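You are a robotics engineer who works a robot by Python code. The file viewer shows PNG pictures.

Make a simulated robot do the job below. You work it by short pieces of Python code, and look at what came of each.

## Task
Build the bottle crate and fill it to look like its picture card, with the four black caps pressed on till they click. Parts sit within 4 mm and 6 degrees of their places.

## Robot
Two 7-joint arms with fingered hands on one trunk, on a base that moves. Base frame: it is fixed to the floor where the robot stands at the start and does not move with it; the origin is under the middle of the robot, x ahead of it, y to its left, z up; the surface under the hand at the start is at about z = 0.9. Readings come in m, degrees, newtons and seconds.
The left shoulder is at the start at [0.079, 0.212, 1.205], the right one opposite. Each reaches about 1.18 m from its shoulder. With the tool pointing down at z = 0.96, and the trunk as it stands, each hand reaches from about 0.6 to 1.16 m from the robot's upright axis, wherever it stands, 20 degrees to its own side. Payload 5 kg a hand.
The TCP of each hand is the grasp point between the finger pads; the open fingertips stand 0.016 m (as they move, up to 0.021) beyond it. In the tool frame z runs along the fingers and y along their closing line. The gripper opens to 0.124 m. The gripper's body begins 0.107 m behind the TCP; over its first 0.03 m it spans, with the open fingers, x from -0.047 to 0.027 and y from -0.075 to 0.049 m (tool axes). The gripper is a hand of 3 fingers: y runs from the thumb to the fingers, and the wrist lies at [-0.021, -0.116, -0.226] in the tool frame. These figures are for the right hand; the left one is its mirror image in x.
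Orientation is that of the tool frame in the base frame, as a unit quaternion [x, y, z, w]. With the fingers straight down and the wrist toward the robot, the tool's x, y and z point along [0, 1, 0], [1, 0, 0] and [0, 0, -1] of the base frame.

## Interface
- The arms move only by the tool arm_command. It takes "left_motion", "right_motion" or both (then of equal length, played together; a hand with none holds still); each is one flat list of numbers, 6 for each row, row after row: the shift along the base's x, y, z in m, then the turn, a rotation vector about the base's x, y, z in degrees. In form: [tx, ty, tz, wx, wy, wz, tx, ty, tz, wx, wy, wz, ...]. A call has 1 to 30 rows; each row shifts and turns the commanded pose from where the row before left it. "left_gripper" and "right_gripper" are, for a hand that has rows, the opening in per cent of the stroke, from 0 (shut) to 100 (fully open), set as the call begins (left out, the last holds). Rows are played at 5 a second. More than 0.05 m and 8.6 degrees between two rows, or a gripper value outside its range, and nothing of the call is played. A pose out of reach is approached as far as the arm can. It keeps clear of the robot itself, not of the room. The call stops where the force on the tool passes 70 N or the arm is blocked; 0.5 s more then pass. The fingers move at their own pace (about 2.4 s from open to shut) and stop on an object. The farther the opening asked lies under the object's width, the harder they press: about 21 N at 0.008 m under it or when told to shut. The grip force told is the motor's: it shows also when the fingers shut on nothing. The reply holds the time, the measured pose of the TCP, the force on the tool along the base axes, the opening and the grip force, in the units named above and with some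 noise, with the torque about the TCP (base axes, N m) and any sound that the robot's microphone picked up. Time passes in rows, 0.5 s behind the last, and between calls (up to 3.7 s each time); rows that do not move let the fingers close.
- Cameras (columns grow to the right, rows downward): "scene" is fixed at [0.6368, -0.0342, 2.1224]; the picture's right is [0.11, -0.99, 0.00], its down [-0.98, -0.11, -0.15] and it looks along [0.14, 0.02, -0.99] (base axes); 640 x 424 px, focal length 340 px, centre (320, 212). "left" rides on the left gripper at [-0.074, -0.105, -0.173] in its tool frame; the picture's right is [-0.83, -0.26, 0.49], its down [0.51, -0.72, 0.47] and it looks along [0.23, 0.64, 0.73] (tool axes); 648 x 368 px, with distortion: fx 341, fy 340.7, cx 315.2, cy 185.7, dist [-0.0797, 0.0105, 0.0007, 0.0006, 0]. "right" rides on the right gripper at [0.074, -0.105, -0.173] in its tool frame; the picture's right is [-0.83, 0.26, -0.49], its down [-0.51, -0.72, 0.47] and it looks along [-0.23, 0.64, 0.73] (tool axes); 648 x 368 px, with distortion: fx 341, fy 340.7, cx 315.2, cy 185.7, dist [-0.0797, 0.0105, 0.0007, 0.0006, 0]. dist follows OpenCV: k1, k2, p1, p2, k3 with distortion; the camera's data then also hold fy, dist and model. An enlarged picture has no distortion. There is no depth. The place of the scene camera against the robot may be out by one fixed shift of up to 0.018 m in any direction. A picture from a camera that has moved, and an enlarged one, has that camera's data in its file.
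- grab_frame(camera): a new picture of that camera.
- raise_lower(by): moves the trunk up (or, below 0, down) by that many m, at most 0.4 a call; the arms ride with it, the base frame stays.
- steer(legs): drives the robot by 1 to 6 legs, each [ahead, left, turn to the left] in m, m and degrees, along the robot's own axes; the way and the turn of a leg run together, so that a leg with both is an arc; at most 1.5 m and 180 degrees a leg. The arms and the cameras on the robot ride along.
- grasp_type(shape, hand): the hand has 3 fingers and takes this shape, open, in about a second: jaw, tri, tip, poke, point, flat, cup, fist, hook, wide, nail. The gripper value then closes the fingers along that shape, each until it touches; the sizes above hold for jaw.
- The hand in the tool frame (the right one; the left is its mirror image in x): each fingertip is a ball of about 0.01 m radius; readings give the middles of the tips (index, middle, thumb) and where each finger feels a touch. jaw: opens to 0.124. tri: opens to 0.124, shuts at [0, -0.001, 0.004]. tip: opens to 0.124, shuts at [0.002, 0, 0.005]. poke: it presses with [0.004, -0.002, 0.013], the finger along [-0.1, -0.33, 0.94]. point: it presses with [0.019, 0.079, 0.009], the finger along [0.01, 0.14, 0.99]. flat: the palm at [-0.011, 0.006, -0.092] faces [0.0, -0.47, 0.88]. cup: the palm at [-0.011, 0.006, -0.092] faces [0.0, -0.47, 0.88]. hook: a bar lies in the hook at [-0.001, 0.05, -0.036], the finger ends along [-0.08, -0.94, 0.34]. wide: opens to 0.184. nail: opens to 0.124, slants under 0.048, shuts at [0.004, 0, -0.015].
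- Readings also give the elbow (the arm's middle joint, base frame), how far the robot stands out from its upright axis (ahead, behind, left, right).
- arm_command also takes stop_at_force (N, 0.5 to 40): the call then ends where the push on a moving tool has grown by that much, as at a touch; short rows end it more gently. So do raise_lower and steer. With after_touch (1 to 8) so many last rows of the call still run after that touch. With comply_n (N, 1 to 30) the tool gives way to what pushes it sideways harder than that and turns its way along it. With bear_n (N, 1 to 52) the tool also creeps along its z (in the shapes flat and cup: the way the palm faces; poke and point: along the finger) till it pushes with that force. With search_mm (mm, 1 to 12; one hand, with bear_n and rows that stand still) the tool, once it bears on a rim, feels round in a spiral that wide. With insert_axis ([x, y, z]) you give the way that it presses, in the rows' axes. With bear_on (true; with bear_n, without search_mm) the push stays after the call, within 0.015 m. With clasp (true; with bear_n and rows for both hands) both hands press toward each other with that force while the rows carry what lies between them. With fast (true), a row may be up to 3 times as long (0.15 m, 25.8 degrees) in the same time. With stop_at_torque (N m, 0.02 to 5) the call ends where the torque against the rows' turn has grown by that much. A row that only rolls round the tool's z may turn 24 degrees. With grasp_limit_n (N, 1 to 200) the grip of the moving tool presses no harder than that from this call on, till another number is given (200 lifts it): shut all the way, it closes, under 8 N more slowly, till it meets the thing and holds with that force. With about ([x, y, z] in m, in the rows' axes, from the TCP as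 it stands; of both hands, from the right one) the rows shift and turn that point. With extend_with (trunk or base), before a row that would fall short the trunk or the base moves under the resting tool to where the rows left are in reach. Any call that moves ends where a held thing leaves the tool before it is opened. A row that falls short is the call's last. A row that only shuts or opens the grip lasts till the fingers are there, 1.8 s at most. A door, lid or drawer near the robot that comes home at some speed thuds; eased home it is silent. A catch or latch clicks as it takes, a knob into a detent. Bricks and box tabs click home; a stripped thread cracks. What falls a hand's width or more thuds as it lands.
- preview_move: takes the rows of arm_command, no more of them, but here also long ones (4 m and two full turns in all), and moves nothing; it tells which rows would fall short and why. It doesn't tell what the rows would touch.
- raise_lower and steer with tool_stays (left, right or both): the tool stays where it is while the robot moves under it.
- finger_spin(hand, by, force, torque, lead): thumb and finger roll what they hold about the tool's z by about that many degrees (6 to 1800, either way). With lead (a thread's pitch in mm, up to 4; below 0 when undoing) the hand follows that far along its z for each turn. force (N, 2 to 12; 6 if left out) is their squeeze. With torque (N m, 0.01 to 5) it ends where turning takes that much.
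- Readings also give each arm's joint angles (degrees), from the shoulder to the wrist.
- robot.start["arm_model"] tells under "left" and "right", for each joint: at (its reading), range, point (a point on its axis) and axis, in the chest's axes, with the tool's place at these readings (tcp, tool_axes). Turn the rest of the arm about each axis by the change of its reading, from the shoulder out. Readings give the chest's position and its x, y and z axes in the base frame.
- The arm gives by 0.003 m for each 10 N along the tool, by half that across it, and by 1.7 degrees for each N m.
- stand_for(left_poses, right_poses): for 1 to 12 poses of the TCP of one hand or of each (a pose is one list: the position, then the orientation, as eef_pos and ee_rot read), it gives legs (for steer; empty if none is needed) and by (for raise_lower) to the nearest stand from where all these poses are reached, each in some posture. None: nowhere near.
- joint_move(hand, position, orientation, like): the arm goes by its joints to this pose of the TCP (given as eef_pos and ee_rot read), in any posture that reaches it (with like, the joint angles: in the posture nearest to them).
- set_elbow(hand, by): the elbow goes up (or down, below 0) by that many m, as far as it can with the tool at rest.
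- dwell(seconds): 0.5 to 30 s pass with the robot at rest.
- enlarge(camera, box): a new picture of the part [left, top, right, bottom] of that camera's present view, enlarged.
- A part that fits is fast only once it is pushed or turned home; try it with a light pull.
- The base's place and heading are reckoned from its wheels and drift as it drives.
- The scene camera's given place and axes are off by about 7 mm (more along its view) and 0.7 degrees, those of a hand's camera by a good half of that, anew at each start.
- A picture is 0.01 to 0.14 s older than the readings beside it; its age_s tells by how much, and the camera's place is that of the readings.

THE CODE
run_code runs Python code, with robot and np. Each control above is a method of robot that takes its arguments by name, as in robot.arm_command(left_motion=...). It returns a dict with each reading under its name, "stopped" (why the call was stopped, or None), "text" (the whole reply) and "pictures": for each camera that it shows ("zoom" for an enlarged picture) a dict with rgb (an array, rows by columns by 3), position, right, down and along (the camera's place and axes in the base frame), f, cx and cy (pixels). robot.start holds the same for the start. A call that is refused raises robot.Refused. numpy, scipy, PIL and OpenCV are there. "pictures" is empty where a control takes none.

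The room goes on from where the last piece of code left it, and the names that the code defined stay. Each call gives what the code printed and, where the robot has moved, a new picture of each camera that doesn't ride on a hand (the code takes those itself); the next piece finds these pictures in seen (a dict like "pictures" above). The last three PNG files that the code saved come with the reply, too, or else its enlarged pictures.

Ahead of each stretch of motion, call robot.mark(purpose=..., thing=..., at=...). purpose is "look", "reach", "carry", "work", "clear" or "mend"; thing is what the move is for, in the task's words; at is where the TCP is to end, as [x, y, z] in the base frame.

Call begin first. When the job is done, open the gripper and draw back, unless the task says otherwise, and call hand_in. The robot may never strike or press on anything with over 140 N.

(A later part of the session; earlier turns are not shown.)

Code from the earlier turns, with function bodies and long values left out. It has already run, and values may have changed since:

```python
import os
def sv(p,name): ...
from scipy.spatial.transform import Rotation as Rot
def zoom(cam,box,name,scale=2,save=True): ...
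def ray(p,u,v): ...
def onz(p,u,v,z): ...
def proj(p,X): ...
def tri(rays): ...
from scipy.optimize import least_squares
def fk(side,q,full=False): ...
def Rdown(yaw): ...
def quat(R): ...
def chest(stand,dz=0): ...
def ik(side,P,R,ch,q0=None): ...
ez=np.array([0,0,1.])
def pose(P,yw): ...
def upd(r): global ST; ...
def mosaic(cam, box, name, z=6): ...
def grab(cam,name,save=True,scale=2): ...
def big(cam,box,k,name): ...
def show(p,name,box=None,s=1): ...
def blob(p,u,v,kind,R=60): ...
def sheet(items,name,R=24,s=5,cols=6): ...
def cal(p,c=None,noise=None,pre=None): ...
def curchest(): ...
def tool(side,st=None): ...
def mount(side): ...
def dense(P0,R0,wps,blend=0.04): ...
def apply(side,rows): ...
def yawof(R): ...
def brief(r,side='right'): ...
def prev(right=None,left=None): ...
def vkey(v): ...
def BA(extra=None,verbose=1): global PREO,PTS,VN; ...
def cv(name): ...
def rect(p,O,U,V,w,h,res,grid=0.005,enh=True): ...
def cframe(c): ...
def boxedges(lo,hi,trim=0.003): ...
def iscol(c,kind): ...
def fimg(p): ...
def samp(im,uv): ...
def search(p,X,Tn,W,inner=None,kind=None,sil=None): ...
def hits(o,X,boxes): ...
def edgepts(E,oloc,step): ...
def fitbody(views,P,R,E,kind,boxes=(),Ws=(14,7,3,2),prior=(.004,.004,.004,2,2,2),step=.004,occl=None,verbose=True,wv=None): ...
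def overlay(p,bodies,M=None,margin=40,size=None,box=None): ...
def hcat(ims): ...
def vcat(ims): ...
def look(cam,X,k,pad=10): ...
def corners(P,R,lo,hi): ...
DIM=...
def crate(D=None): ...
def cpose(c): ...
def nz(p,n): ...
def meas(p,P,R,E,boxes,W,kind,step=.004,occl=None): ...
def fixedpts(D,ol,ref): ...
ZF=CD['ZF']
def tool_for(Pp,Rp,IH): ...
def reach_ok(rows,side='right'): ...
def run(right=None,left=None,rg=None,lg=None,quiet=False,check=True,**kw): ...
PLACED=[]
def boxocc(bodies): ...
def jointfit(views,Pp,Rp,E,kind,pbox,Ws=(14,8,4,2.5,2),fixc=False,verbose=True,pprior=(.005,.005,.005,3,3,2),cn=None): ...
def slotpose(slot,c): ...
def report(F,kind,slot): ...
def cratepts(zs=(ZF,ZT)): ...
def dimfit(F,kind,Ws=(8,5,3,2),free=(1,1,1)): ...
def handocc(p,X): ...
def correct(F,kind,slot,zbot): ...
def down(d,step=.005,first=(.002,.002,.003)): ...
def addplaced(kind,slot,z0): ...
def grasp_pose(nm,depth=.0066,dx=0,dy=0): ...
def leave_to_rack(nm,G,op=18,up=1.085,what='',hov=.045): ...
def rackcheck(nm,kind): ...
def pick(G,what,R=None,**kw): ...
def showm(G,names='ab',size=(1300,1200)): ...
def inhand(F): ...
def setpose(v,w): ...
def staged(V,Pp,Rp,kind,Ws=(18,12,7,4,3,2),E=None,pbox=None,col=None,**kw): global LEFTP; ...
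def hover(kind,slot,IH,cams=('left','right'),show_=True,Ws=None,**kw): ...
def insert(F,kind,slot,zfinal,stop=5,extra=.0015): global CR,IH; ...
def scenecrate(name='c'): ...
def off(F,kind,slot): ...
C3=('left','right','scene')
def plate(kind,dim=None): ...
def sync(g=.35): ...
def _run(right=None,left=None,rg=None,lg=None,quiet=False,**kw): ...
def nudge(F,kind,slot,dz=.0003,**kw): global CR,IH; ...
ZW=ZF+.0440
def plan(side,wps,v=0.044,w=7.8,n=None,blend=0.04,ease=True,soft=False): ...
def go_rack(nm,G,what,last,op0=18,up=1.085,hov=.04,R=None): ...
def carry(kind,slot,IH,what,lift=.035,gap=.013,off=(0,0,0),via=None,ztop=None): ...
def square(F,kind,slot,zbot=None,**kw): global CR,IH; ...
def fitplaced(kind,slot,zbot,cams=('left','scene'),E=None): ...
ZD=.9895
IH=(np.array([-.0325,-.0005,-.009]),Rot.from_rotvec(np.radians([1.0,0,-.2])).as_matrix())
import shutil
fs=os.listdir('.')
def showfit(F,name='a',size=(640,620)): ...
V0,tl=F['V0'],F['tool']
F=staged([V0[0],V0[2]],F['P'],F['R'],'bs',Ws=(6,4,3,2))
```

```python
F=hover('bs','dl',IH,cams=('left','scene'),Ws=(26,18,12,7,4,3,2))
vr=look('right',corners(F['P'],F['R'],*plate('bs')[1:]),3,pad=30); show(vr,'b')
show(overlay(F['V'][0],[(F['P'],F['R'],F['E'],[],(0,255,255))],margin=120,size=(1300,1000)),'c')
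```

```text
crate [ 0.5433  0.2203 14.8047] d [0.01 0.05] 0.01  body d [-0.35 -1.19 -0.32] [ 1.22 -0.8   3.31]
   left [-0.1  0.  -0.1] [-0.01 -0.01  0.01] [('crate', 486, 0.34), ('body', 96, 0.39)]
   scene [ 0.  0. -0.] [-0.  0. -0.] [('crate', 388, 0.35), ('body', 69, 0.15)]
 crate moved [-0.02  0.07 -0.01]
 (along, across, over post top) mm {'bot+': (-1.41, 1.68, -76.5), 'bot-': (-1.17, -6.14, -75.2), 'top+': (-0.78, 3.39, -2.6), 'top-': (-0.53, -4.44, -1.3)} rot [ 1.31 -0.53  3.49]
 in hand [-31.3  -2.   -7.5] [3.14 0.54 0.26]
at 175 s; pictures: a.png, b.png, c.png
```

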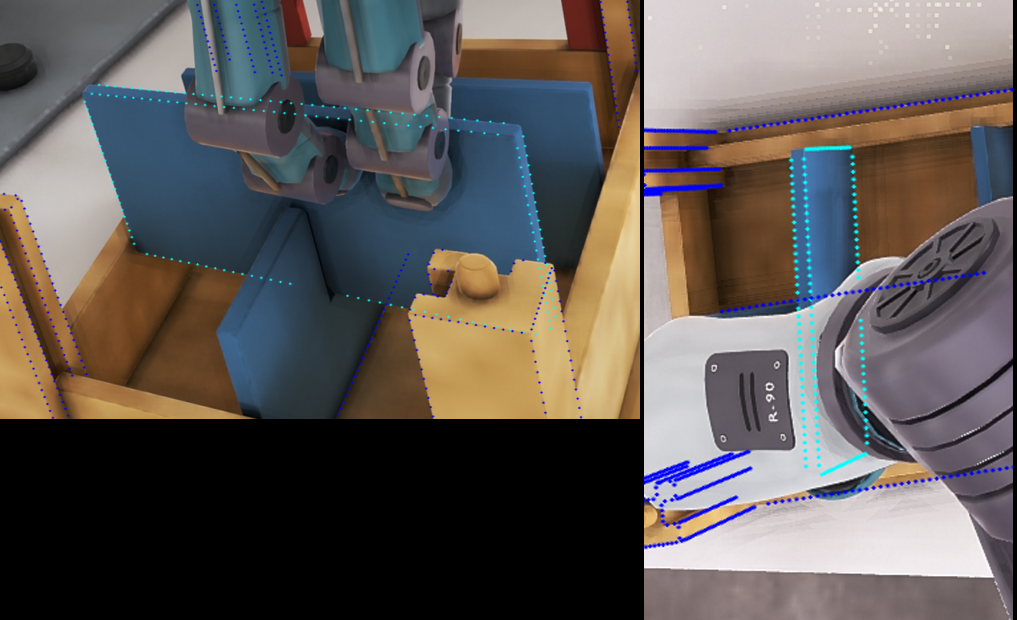

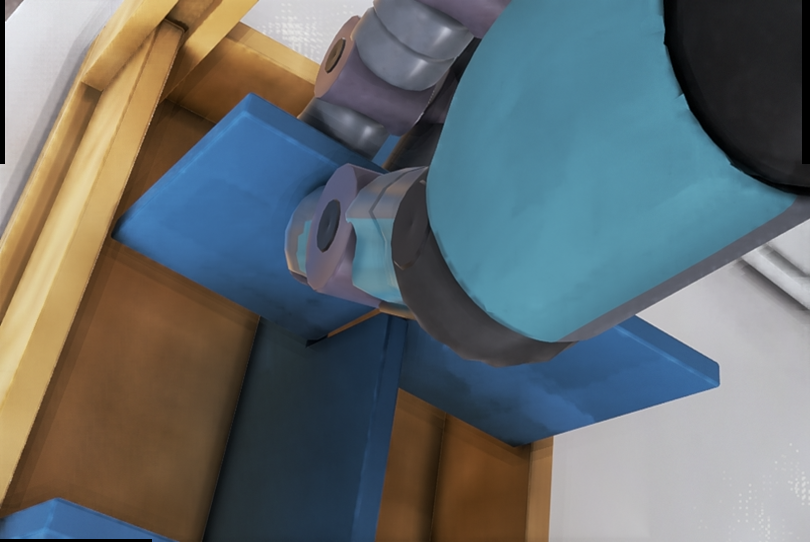

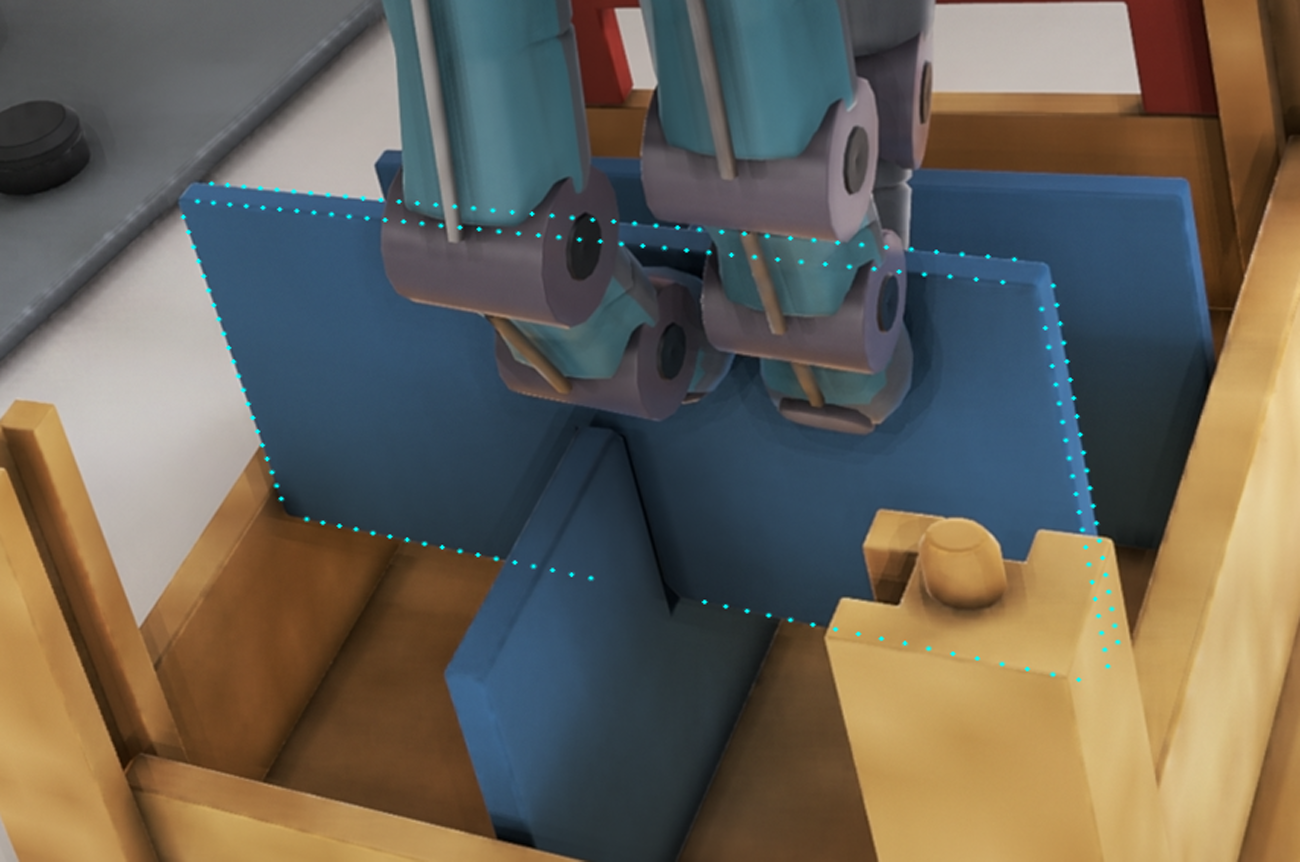

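```python
robot.mark(purpose='mend',thing='short blue divider',at=[float(x) for x in tool('right')[0]*[1,1,0]+ez*.981])
CR=F['c'].copy(); IH=inhand(F); zb=(F['P']+F['R']@[0,0,DIM['bs'][2]])[2]; Pn,Rn=correct(F,'bs','dl',zb+.0005)
run(np.vstack([plan('right',[(Pn,Rn)],n=2,ease=False),np.zeros((1,6))]))
F=hover('bs','dl',IH,cams=('left','scene'),Ws=(26,18,12,7,4,3,2)); print(off(F,'bs','dl'))
```

```text
right t 175.4 pos [0.5035 0.2477 1.0189] err mm [-0.4  1.1  0.8] roterr [-0.32 -0.12 -0.35] F [0.7, 0.2, -0.6] T [0.0, 0.05, 0.0] w 0.0 g 21.0 stopped None ["right joints allow a turn about the tool's z of: [330.0, -10.0]"]
 crate [ 0.5433  0.2203 14.7995] d [-0.    0.01] -0.0  body d [-0.88 -0.31  0.06] [0.53 0.1  0.24]
   left [ 0.   0.  -0.1] [-0.01 -0.   -0.01] [('crate', 492, 0.38), ('body', 103, 0.25)]
   scene [-0. -0. -0.] [-0.  0.  0.] [('crate', 466, 0.3), ('body', 69, 0.15)]
 crate moved [-0.03 -0.02 -0.01]
 (along, across, over post top) mm {'bot+': (-1.4, -0.43, -75.2), 'bot-': (-1.39, -1.5, -74.4), 'top+': (-0.94, 0.14, -1.3), 'top-': (-0.94, -0.93, -0.5)} rot [ 0.44 -0.36  0.48]
 in hand [-32.2  -2.3  -7.5] [3.67 0.63 0.5 ]
(np.float64(1.400551292749963), np.float64(1.498283442083752))
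at 175 s; pictures: scene, a.png
```

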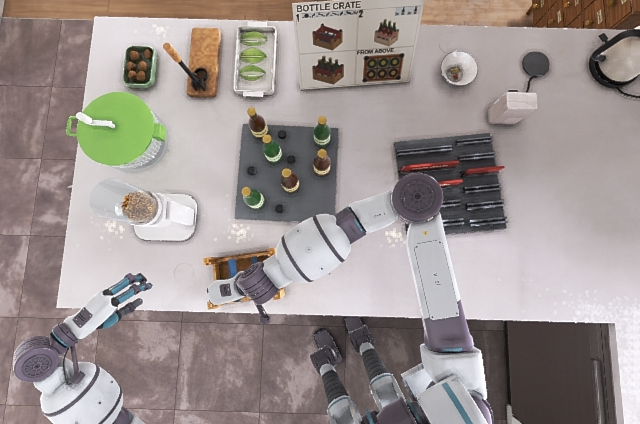

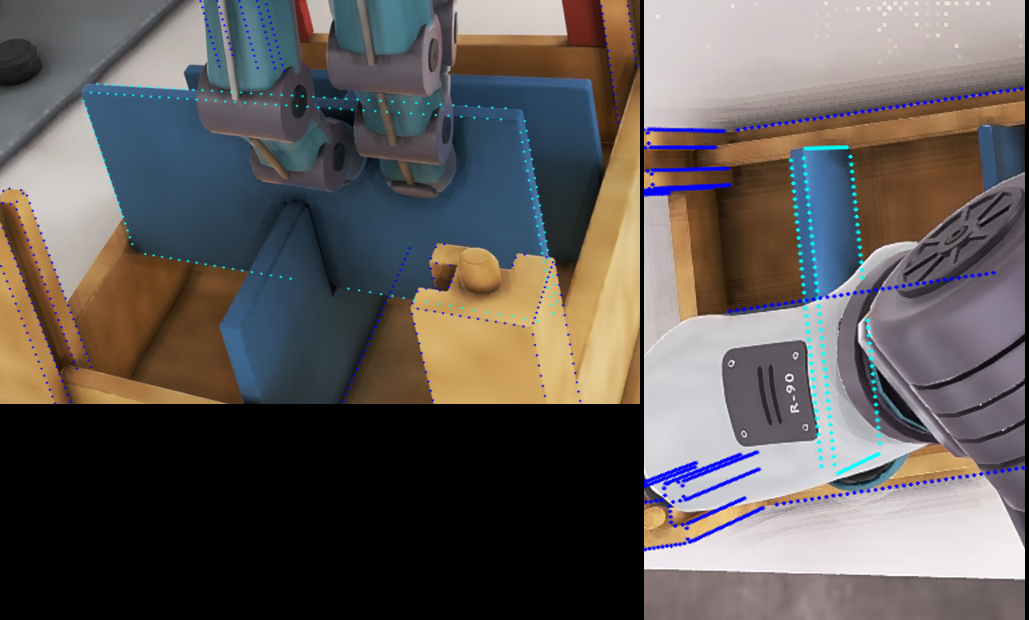

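```python
robot.mark(purpose='carry',thing='short blue divider',at=[float(x) for x in tool('right')[0]*[1,1,0]+ez*.981])
rem=insert(F,'bs','dl',ZF); grab('left','b')
```

```text
right t 177.9 pos [0.5031 0.2468 0.9825] err mm [0.2 0.3 4. ] roterr [-0.3   0.15 -0.35] F [0.8, 0.4, 4.5] T [-0.01, 0.0, 0.0] w 0.0 g 20.8 stopped None ["right joints allow a turn about the tool's z of: [340.0, -10.0]"]
went mm 36.4 of 38.3
at 178 s; pictures: scene, b.png
```

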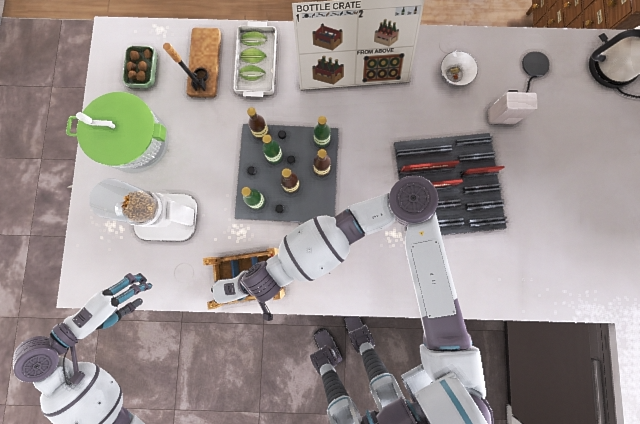

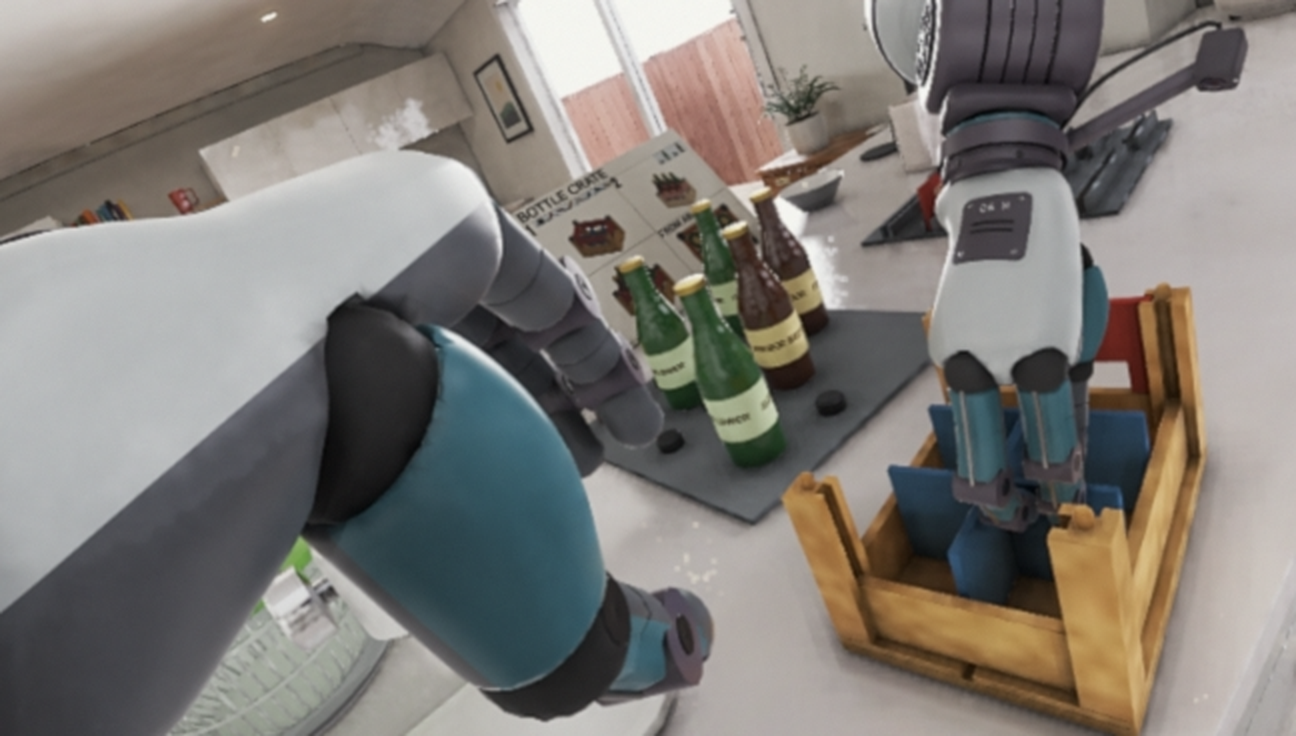

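```python
addplaced('bs','dl',ZF)
G=grasp_pose('rl1',depth=.007); go_rack('rl1',G,'long red side panel','short blue divider',op0=13,up=1.08)
Pf,Rf=rackcheck('rl1','rl'); A=scenecrate(); CR=A['c'].copy()
v=look('left',cratepts(),4); show(v,'b')
```

```text
23
right t 185.1 pos [ 0.9373 -0.3866  1.0095] err mm [ 1.2 -0.   0.4] roterr [0.29 0.36 0.25] F [0.0, 0.3, 0.1] T [0.02, 0.03, -0.02] w 0.018 g 0.0 stopped None ["right joints allow a turn about the tool's z of: [320.0, -30.0]"]
  fit d [ 0.84  0.05 -1.57] [ 0.34  0.03 -0.08] sd [0.12 0.19 0.46] [0.35 0.12 0.11] [(88, 0.18)]
 crate [ 0.5432  0.2204 14.8169] d [-0.08  0.1 ] 0.02  body d [-0. -0. -0.] [-0. -0. -0.]
   scene [ 0. -0.  0.] [-0.  0. -0.] [('crate', 769, 0.29)]
at 185 s; pictures: scene, a.png, c.png, b.png
```

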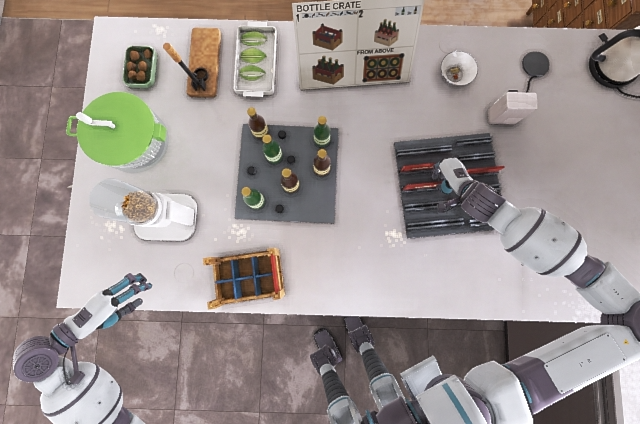

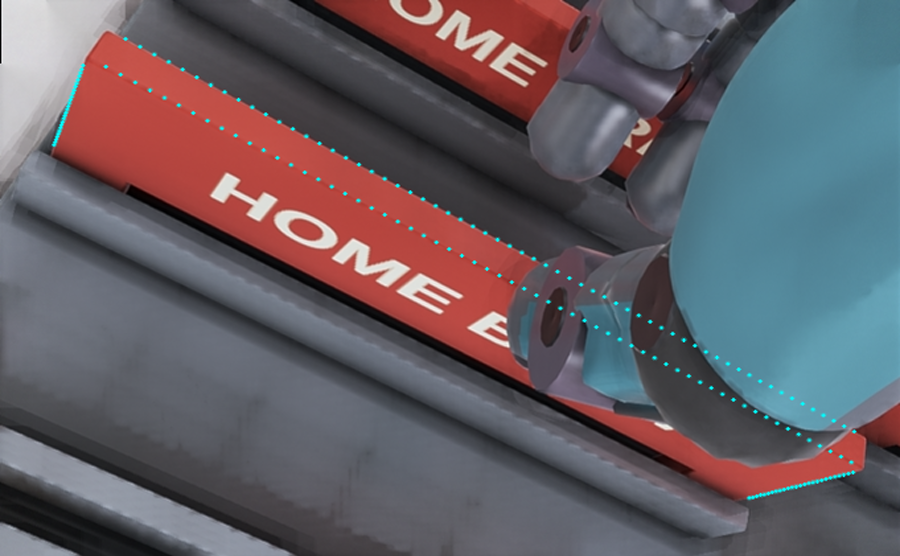

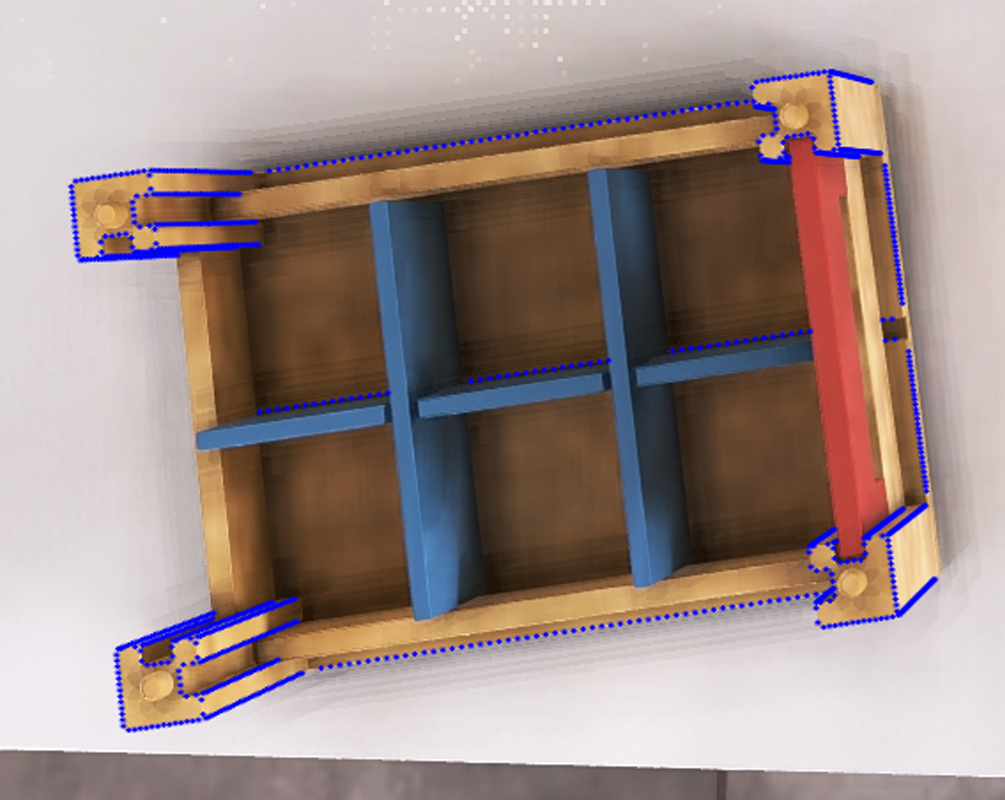

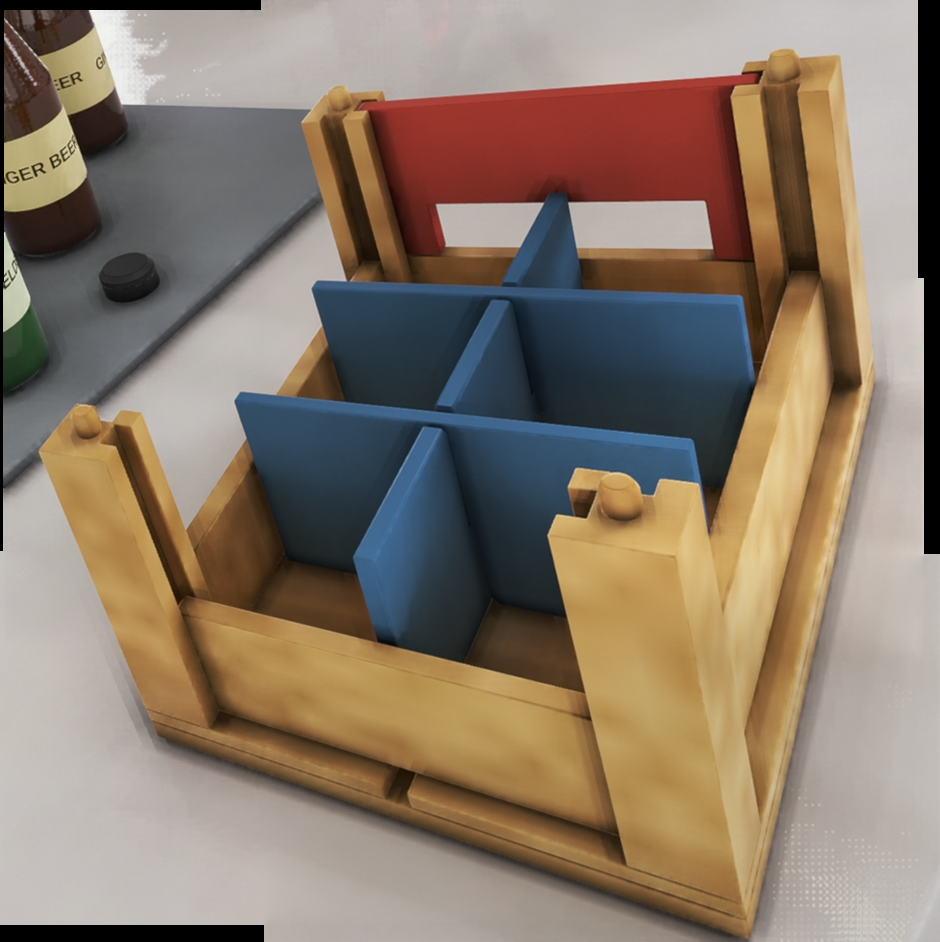

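```python
def jointfit(views,Pp,Rp,E,kind,pbox,Ws=(14,8,4,2.5,2),verbose=True,pprior=(.005,.005,.005,3,3,3),cn=None):
    EC,BC=crate(); BC=BC+PLACED; nv=len(views); x=np.zeros(9+6*nv)
    cp={'scene':[.00015]*3+[.0001]*3,'left':[.001]*3+[.002]*3,'right':[.002]*3+[.003]*3}
    pr=np.r_[[.004,.004,np.radians(2)],pprior[:3],np.radians(pprior[3:]),np.concatenate([cp[v['cam']] for v in views])]
    def un(x):
        c=CR+np.r_[x[:2],np.degrees(x[2])]
        return c,cpose(c),(Pp+Rp@x[3:6],Rp@Rot.from_rotvec(x[6:9]).as_matrix()),[nz(v,x[9+6*j:15+6*j]) for j,v in enumerate(views)]
    for W in Ws:
        c,(Pc,Rc),(P,R),VV=un(x); M=[]
        o1=boxocc([(P,R,pbox)]) if len(pbox) else (lambda p,X:np.zeros(len(X),bool)); o2=boxocc([(Pc,Rc,BC)])
        for j,p in enumerate(VV):
            i,q,n,w,X=meas(p,Pc,Rc,EC,BC,W,'w',occl=lambda p,X:o1(p,X)|handocc(p,X))
            if len(i): M.append((j,0,X[i],q,n,w))
            if E:
                i,q,n,w,X=meas(p,P,R,E,pbox if len(pbox)>1 else [],W,kind,step=.003,occl=lambda p,X:o2(p,X)|handocc(p,X))
                if len(i): M.append((j,1,X[i],q,n,w))
        def f(x,det=False):
            c,B0,B1,VV=un(x); out=[np.sum((proj(VV[j],X@(B0,B1)[b][1].T+(B0,B1)[b][0])-q)*n,1)*(1 if det else w) for j,b,X,q,n,w in M]
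            return out if det else np.concatenate(out+[np.tile(x/pr*.3,50)])
        s=least_squares(f,x,x_scale=1e-3,loss='cauchy',f_scale=max(.8,W/4),max_nfev=40); x=s.x
    c,(Pc,Rc),(P,R),VV=un(x)
    if verbose:
        print(' crate',c,'d',(x[:2]*1e3).round(2),np.degrees(x[2]).round(2),' body d',(x[3:6]*1e3).round(2),np.degrees(x[6:9]).round(2))
        for j,v in enumerate(views): print('  ',v['cam'],(x[9+6*j:12+6*j]*1e3).round(1),np.degrees(x[12+6*j:15+6*j]).round(2),[(('crate','body')[m[1]],len(e),round(float(np.median(np.abs(e))),2)) for m,e in zip(M,f(x,True)) if m[0]==j])
    return dict(c=c,P=P,R=R,V=VV,E=E,pbox=pbox)
pick(G,'long red side panel')
IH=(np.array([.0015,.001,-.0085]),Rot.from_rotvec(np.radians([2.3,-.5,-.3])).as_matrix())
carry('rl','near',IH,'long red side panel',lift=.045)
F=hover('rl','near',IH,Ws=(26,18,12,7,4,3,2))
```

```text
right t 186.3 pos [ 0.9365 -0.3877  0.9688] err mm [ 0.4 -1.1 -0.3] roterr [0.29 0.36 0.25] F [0.0, 0.4, 0.4] T [0.01, 0.01, 0.03] w 0.018 g 0.2 stopped None ["right joints allow a turn about the tool's z of: [320.0, -30.0]"]
right t 187.9 pos [ 0.9366 -0.3879  0.9688] err mm [ 0.5 -1.3 -0.3] roterr [0.22 0.27 0.25] F [0.5, 0.7, 0.7] T [0.05, -0.03, -0.01] w 0.0041 g 21.0 stopped None ["right joints allow a turn about the tool's z of: [320.0, -30.0]"]
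[[0.0093, 0.0095, 0.0048], [-0.0162, 0.0113, 0.0035], [0.0002, -0.0121, 0.0037]]
24 [[0.0, 0.0, 0.0167], [-0.0025, 0.0054, 0.0313], [-0.0155, 0.0337, 0.0193]]
right t 192.9 pos [0.4747 0.2009 1.1002] err mm [-1.  -0.1  0. ] roterr [ 0.15  0.29 -0.13] F [-0.7, 0.2, -1.1] T [0.04, -0.01, -0.02] w 0.0031 g 21.4 stopped None ["right joints allow a turn about the tool's z of: [280.0, -100.0]"]
[128.5, 2.0, -103.3, 122.3, -106.2, 98.0, -41.1] [0.7004, -0.0916, 1.4678]
 crate [ 0.5435  0.2203 14.8142] d [0.08 0.08] 0.01  body d [ 0.51 -1.81  0.41] [-1.21  0.56  0.43]
   left [ 0.1  0.1 -0. ] [-0.02  0.01  0.01] [('crate', 568, 0.34), ('body', 155, 0.26)]
   right [-0.1 -0.3 -0.1] [ 0.07 -0.05 -0.01] [('crate', 463, 0.3), ('body', 151, 0.3)]
 crate moved [ 0.31 -0.02 -0.  ]
 (along, across, over post top) mm {'bot+': (1.62, -0.95, 14.0), 'bot-': (1.65, -2.84, 11.3), 'top+': (0.71, -2.1, 81.9), 'top-': (0.74, -3.98, 79.3)} rot [-0.96  0.77  0.57]
 in hand [ 2.  -0.8 -8.2] [1.09 0.05 0.14]
at 193 s; pictures: scene, a.png
```

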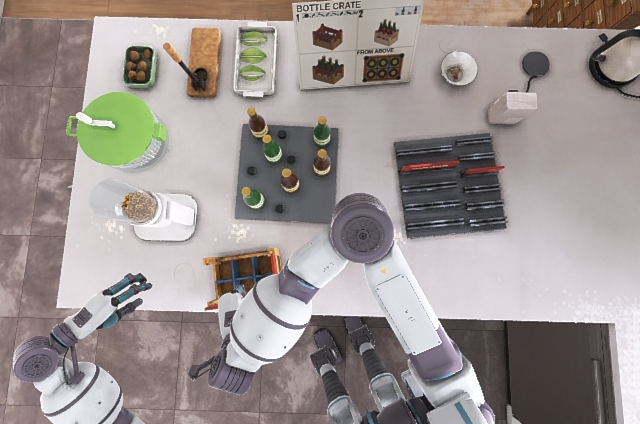

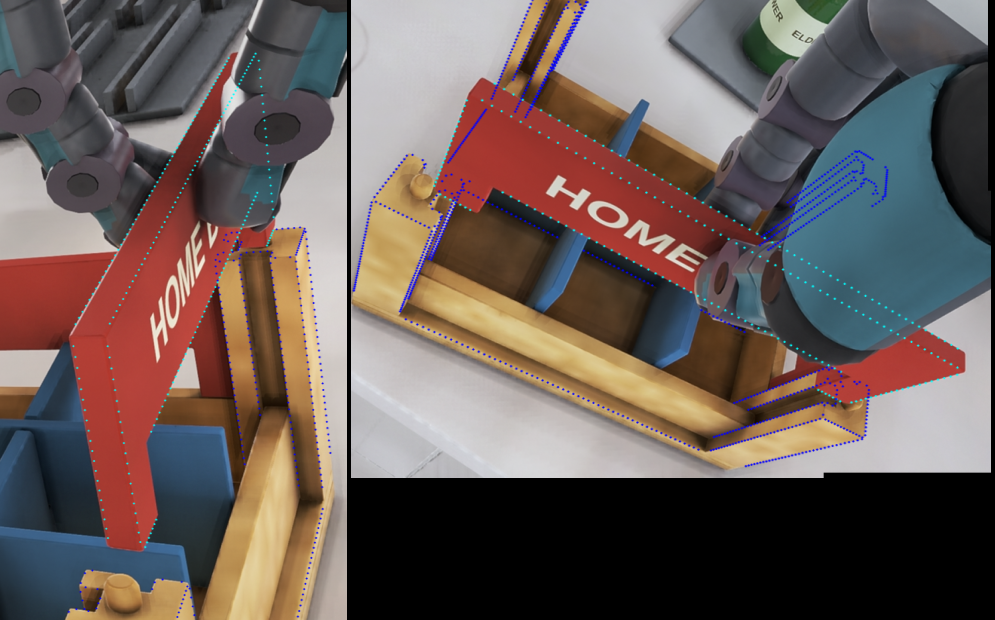

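```python
F=square(F,'rl','near'); print(off(F,'rl','near'))
if max(off(F,'rl','near'))<1.1: rem=insert(F,'rl','near',ZW); grab('left','b')
```

```text
right t 194.0 pos [0.4792 0.2019 1.09  ] err mm [ 0.5  0.9 -0.5] roterr [ 0.29  0.35 -0.14] F [0.1, -0.2, -0.5] T [0.0, -0.01, 0.0] w 0.0031 g 21.0 stopped None ["right joints allow a turn about the tool's z of: [280.0, -100.0]"]
 crate [ 0.544   0.2205 14.8233] d [0.09 0.08] 0.01  body d [-0.26 -1.18 -0.31] [-0.12 -0.03  0.02]
   left [ 0.1  0.1 -0.1] [-0.02 -0.    0.01] [('crate', 563, 0.34), ('body', 154, 0.25)]
   right [-0.1 -0.2 -0.1] [ 0.06 -0.04 -0.01] [('crate', 470, 0.33), ('body', 153, 0.28)]
 crate moved [0.42 0.16 0.01]
 (along, across, over post top) mm {'bot+': (0.47, 0.24, 3.0), 'bot-': (0.47, 0.14, 2.5), 'top+': (0.32, 0.11, 71.0), 'top-': (0.32, 0.01, 70.5)} rot [-0.11  0.12  0.03]
 in hand [ 1.7 -2.  -8.5] [0.97 0.02 0.16]
(np.float64(0.46693791920476846), np.float64(0.2363368331269877))
right t 198.0 pos [0.4785 0.2019 1.0189] err mm [-0.2  1.3  1.7] roterr [ 0.43  0.27 -0.17] F [-1.3, -1.1, -0.2] T [0.03, 0.01, -0.02] w 0.0031 g 21.1 stopped None ["right joints allow a turn about the tool's z of: [240.0, -100.0]"]
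went mm 71.1 of 71.8
at 198 s; pictures: scene, a.png, b.png
```

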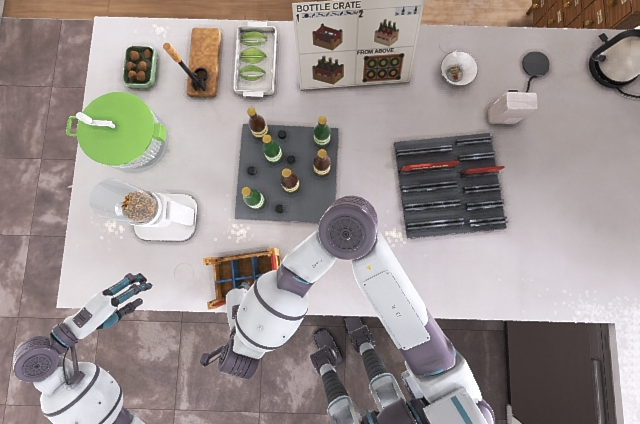

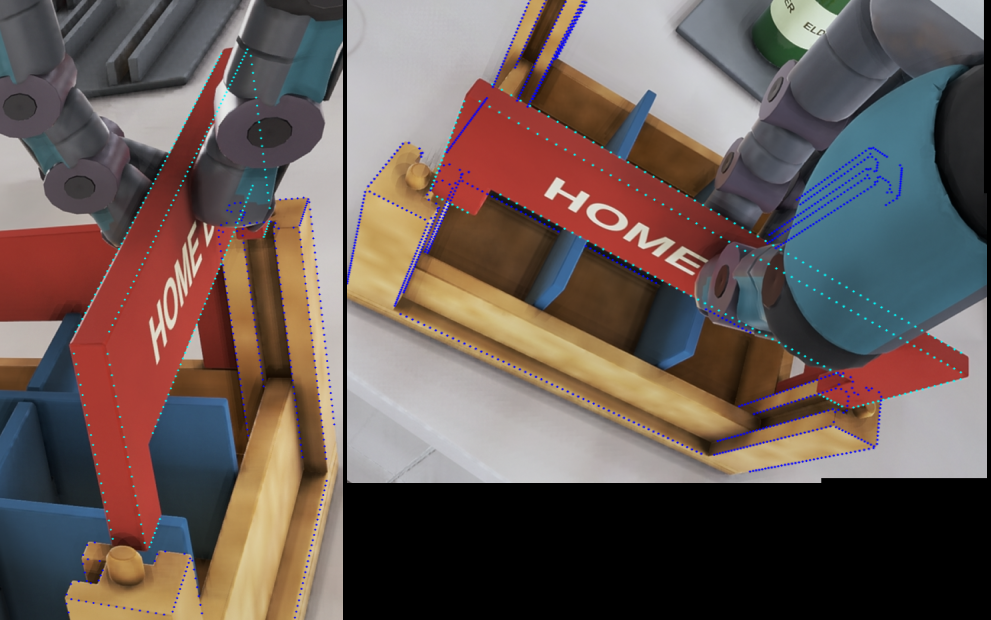

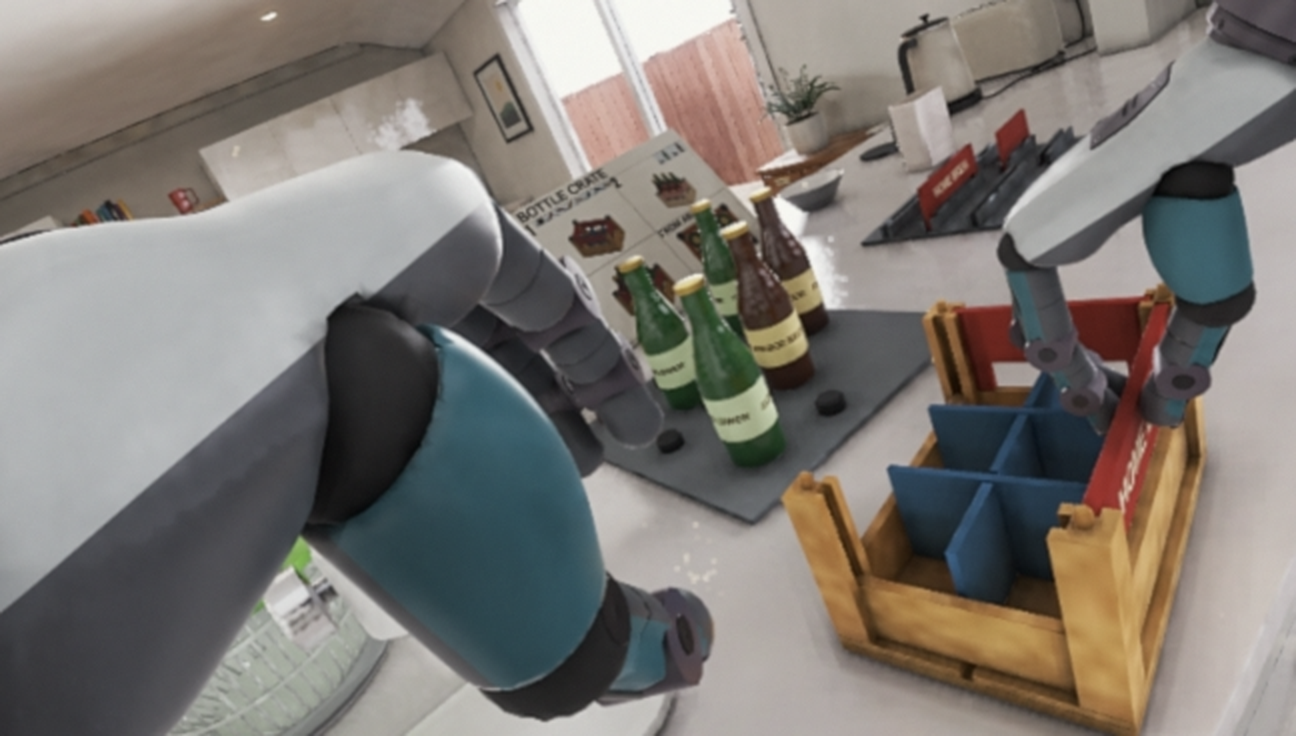

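```python
addplaced('rl','near',ZW)
G=grasp_pose('rl2',depth=.007); go_rack('rl2',G,'long red side panel','long red side panel',op0=16,up=1.08)
Pf,Rf=rackcheck('rl2','rl'); A=scenecrate(); CR=A['c'].copy()
```

```text
23
right t 204.2 pos [ 1.0006 -0.3724  1.0095] err mm [-1.8 -0.3  0.4] roterr [ 0.59  0.55 -0.07] F [-0.1, 0.7, 0.1] T [-0.02, -0.02, 0.01] w 0.02 g 0.1 stopped None ["right joints allow a turn about the tool's z of: [320.0, -20.0]"]
  fit d [-0.17  0.68 -2.22] [ 0.05  0.03 -0.25] sd [0.12 0.19 0.47] [0.26 0.12 0.11] [(86, 0.2)]
 crate [ 0.5432  0.2203 14.8154] d [-0.72 -0.15] -0.01  body d [-0. -0.  0.] [ 0. -0. -0.]
   scene [0. 0. 0.] [-0. -0. -0.] [('crate', 688, 0.28)]
at 204 s; pictures: scene, a.png, c.png
```

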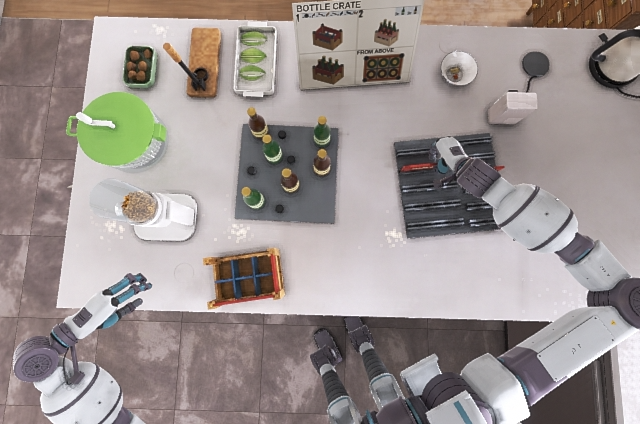

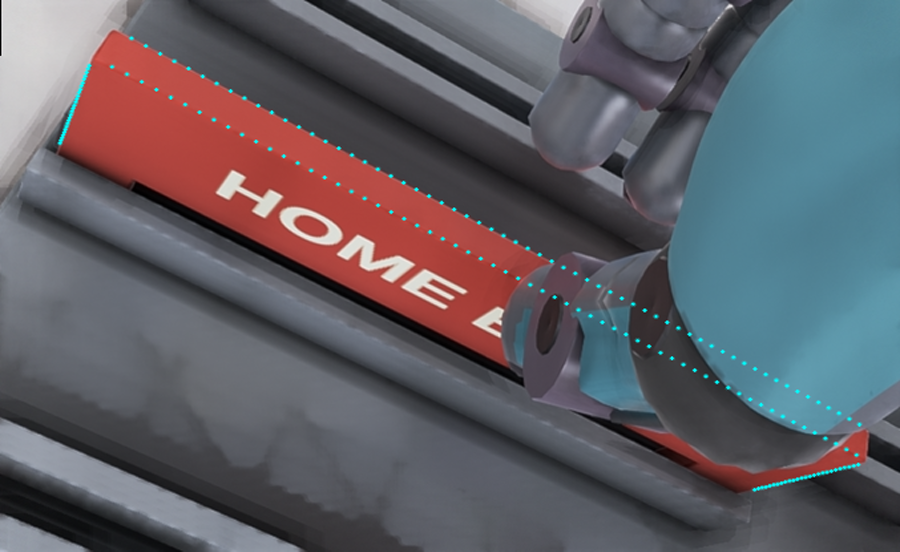

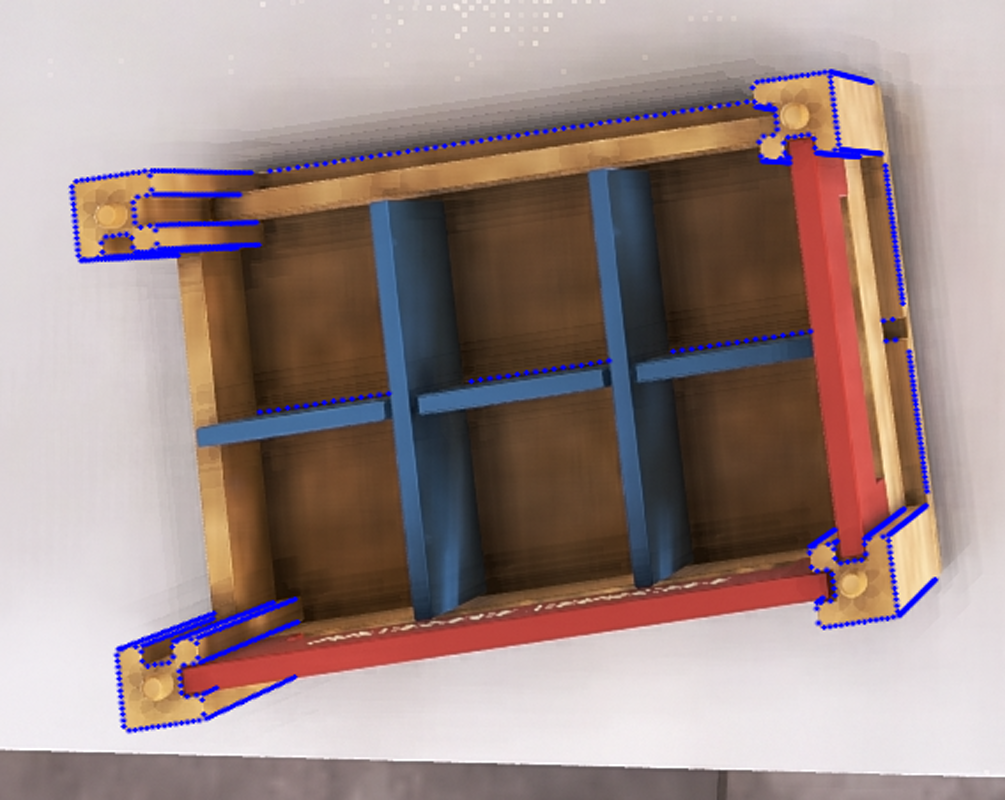

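```python
pick(G,'long red side panel')
IH=(np.array([.001,-.0005,-.0085]),Rot.from_rotvec(np.radians([1.9,-.3,0])).as_matrix())
carry('rl','far',IH,'long red side panel',lift=.045)
F=hover('rl','far',IH,Ws=(26,18,12,7,4,3,2))
```

```text
right t 205.4 pos [ 1.0029 -0.3721  0.9713] err mm [ 0.5 -0.   2.2] roterr [ 0.59  0.55 -0.07] F [-0.3, -0.1, 0.3] T [0.03, 0.0, 0.03] w 0.02 g 0.1 stopped None ["right joints allow a turn about the tool's z of: [320.0, -20.0]"]
right t 206.8 pos [ 1.0027 -0.372   0.9717] err mm [0.3 0.1 2.6] roterr [ 0.45  0.37 -0.23] F [1.8, -0.1, 0.1] T [0.02, -0.01, -0.04] w 0.0021 g 21.0 stopped None ["right joints allow a turn about the tool's z of: [320.0, -20.0]"]
[[0.0095, 0.0092, 0.0052], [-0.016, 0.0101, 0.004], [0.0001, -0.0137, 0.003]]
23 [[0.0, 0.0, 0.017], [-0.0047, 0.0053, 0.0312], [-0.0256, 0.0289, 0.0179]]
right t 211.6 pos [0.6121 0.2385 1.101 ] err mm [0.6 1.1 0.8] roterr [ 0.33  0.19 -0.18] F [0.1, -0.5, 0.7] T [-0.01, 0.01, 0.01] w 0.0015 g 20.8 stopped None ["right joints allow a turn about the tool's z of: [280.0, -90.0]"]
[125.5, 11.9, -105.1, 113.0, -113.6, 92.1, -58.8] [0.7512, -0.1584, 1.4428]
 crate [ 0.544   0.2204 14.8057] d [-0.05 -0.02] -0.01  body d [1.07 1.89 0.48] [ 0.99 -1.53  0.38]
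   left [-0. -0. -0.] [-0.   -0.01 -0.01] [('crate', 571, 0.31), ('body', 58, 0.29)]
   right [-0.1 -0.1  0. ] [ 0.   -0.02  0.01] [('crate', 327, 0.23), ('body', 65, 0.27)]
 crate moved [ 0.71  0.1  -0.01]
 (along, across, over post top) mm {'bot+': (0.61, 1.64, 11.4), 'bot-': (0.66, -0.15, 15.3), 'top+': (1.98, 2.94, 79.3), 'top-': (2.03, 1.14, 83.3)} rot [ 1.09 -1.16  0.54]
 in hand [ 2.1  1.4 -7.9] [ 2.89 -1.84  0.36]
at 212 s; pictures: scene, a.png
```

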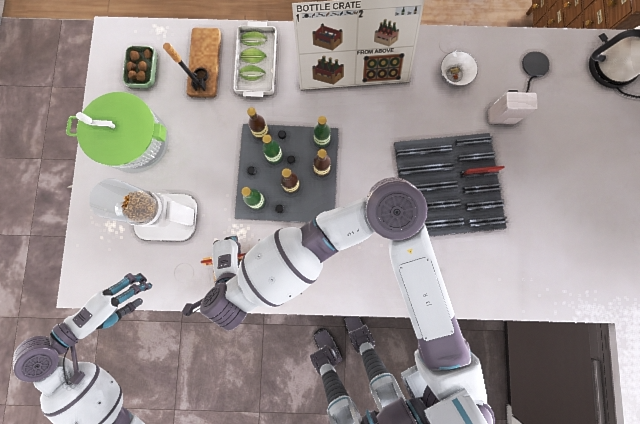

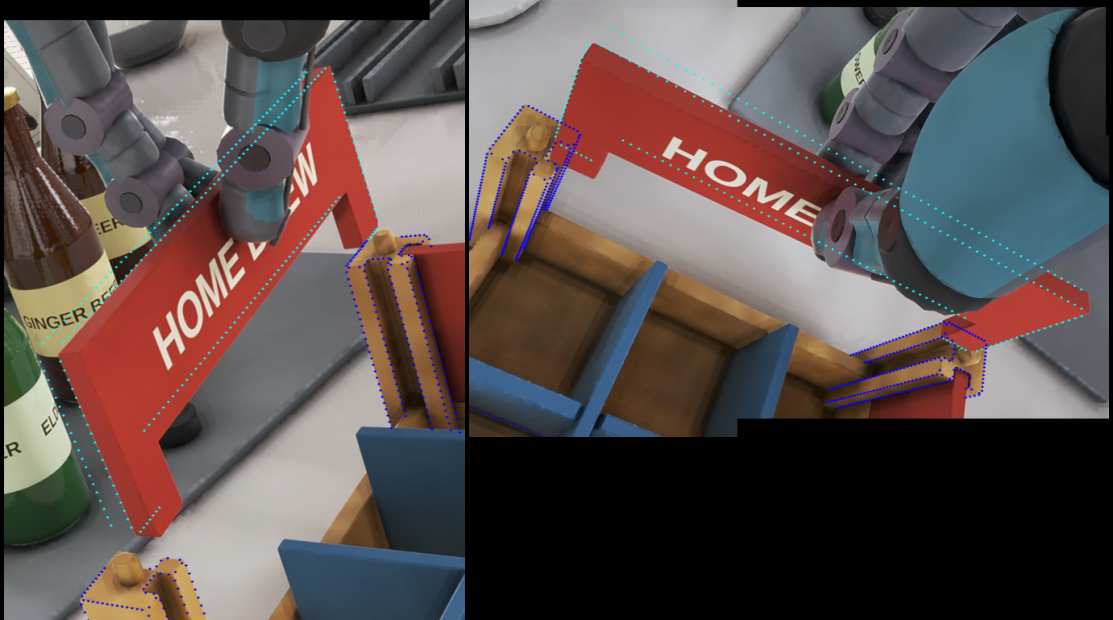

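```python
def score(F,kind):
    EC,BC=crate(); o2=boxocc([(*cpose(F['c']),BC+PLACED)]); a=b=0
    for p in F['V']:
        i,q,n,w,X=meas(p,F['P'],F['R'],F['E'],[],2,kind[0],step=.003,occl=lambda p,X:o2(p,X)|handocc(p,X))
        a+=np.sum(np.abs(np.sum((proj(p,X[i]@F['R'].T+F['P'])-q)*n,1))<1.2)
    return int(a)
def refit(F,kind,slot,starts=((0,0),(-3,-.002),(3,-.002),(-2,.002))):
    best=None
    for yw,dy in starts:
        G_=staged(F['V0'],F['P']+F['R']@[0,dy,0],F['R']@Rot.from_euler('z',yw,degrees=True).as_matrix(),kind,Ws=(22,12,7,4,3,2),verbose=False); s=score(G_,kind); print(yw,dy,s)
        if best is None or s>best[0]: best=(s,G_)
    G_=best[1]; G_['V0']=F['V0'];G_['tool']=F['tool']; report(G_,kind,slot); showfit(G_); ih=inhand(G_); print(' in hand',(ih[0]*1e3).round(1),np.degrees(Rot.from_matrix(ih[1]).as_rotvec()).round(2)); return G_
F=refit(F,'rl','far',starts=((0,0),(-2.5,-.004)))
```

```text
crate moved [ 0.91  0.08 -0.02]
0 0 105
 crate moved [ 1.03  0.16 -0.02]
-2.5 -0.004 317
 (along, across, over post top) mm {'bot+': (-1.18, -4.37, 9.2), 'bot-': (-1.04, 0.82, 14.4), 'top+': (0.67, -3.28, 77.2), 'top-': (0.81, 1.92, 82.4)} rot [ 0.95 -1.54 -1.53]
 in hand [ 0.7 -1.1 -6.5] [ 2.76 -2.18 -1.71]
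at 212 s; pictures: a.png
```

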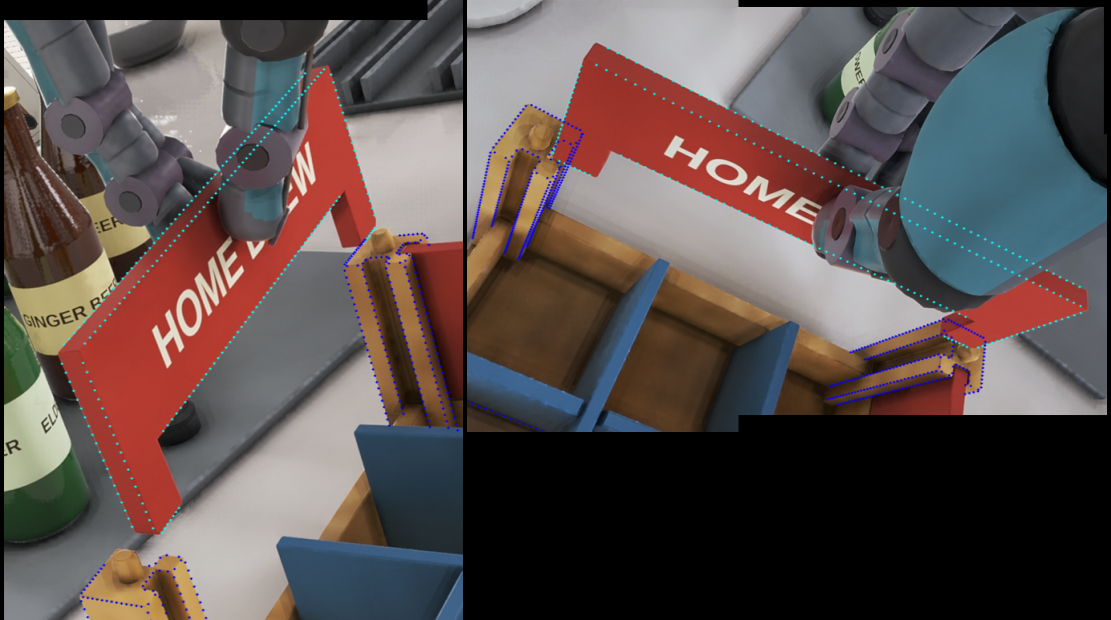

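```python
F=square(F,'rl','far'); sc=score(F,'rl'); print(off(F,'rl','far'),sc)
if max(off(F,'rl','far'))<1.1 and sc>250: rem=insert(F,'rl','far',ZW); grab('left','b')
```

```text
right t 212.7 pos [0.6116 0.2389 1.0939] err mm [-0.8  1.9  2.5] roterr [-0.26  0.3  -0.19] F [0.4, -0.5, -0.4] T [0.01, -0.01, 0.0] w 0.0015 g 20.9 stopped None ["right joints allow a turn about the tool's z of: [270.0, -90.0]"]
 crate [ 0.5445  0.2206 14.8167] d [0.04 0.11] 0.0  body d [-1.78  0.5   0.24] [-0.03  0.22  0.17]
   left [ 0.   0.1 -0. ] [-0.01 -0.01  0.  ] [('crate', 553, 0.35), ('body', 181, 0.24)]
   right [-0.2 -0.1 -0.1] [ 0.04 -0.04  0.  ] [('crate', 322, 0.23), ('body', 151, 0.14)]
 crate moved [0.2  0.11 0.02]
 (along, across, over post top) mm {'bot+': (-1.07, -0.79, 3.9), 'bot-': (-1.06, -1.47, 5.0), 'top+': (-0.68, -0.5, 71.9), 'top-': (-0.68, -1.19, 73.0)} rot [ 0.24 -0.32  0.2 ]
 in hand [-1.  -0.5 -6.3] [ 2.73 -1.97 -1.54]
(np.float64(1.0681334699564615), np.float64(1.4722806868066631)) 306
at 213 s; pictures: scene, a.png
```

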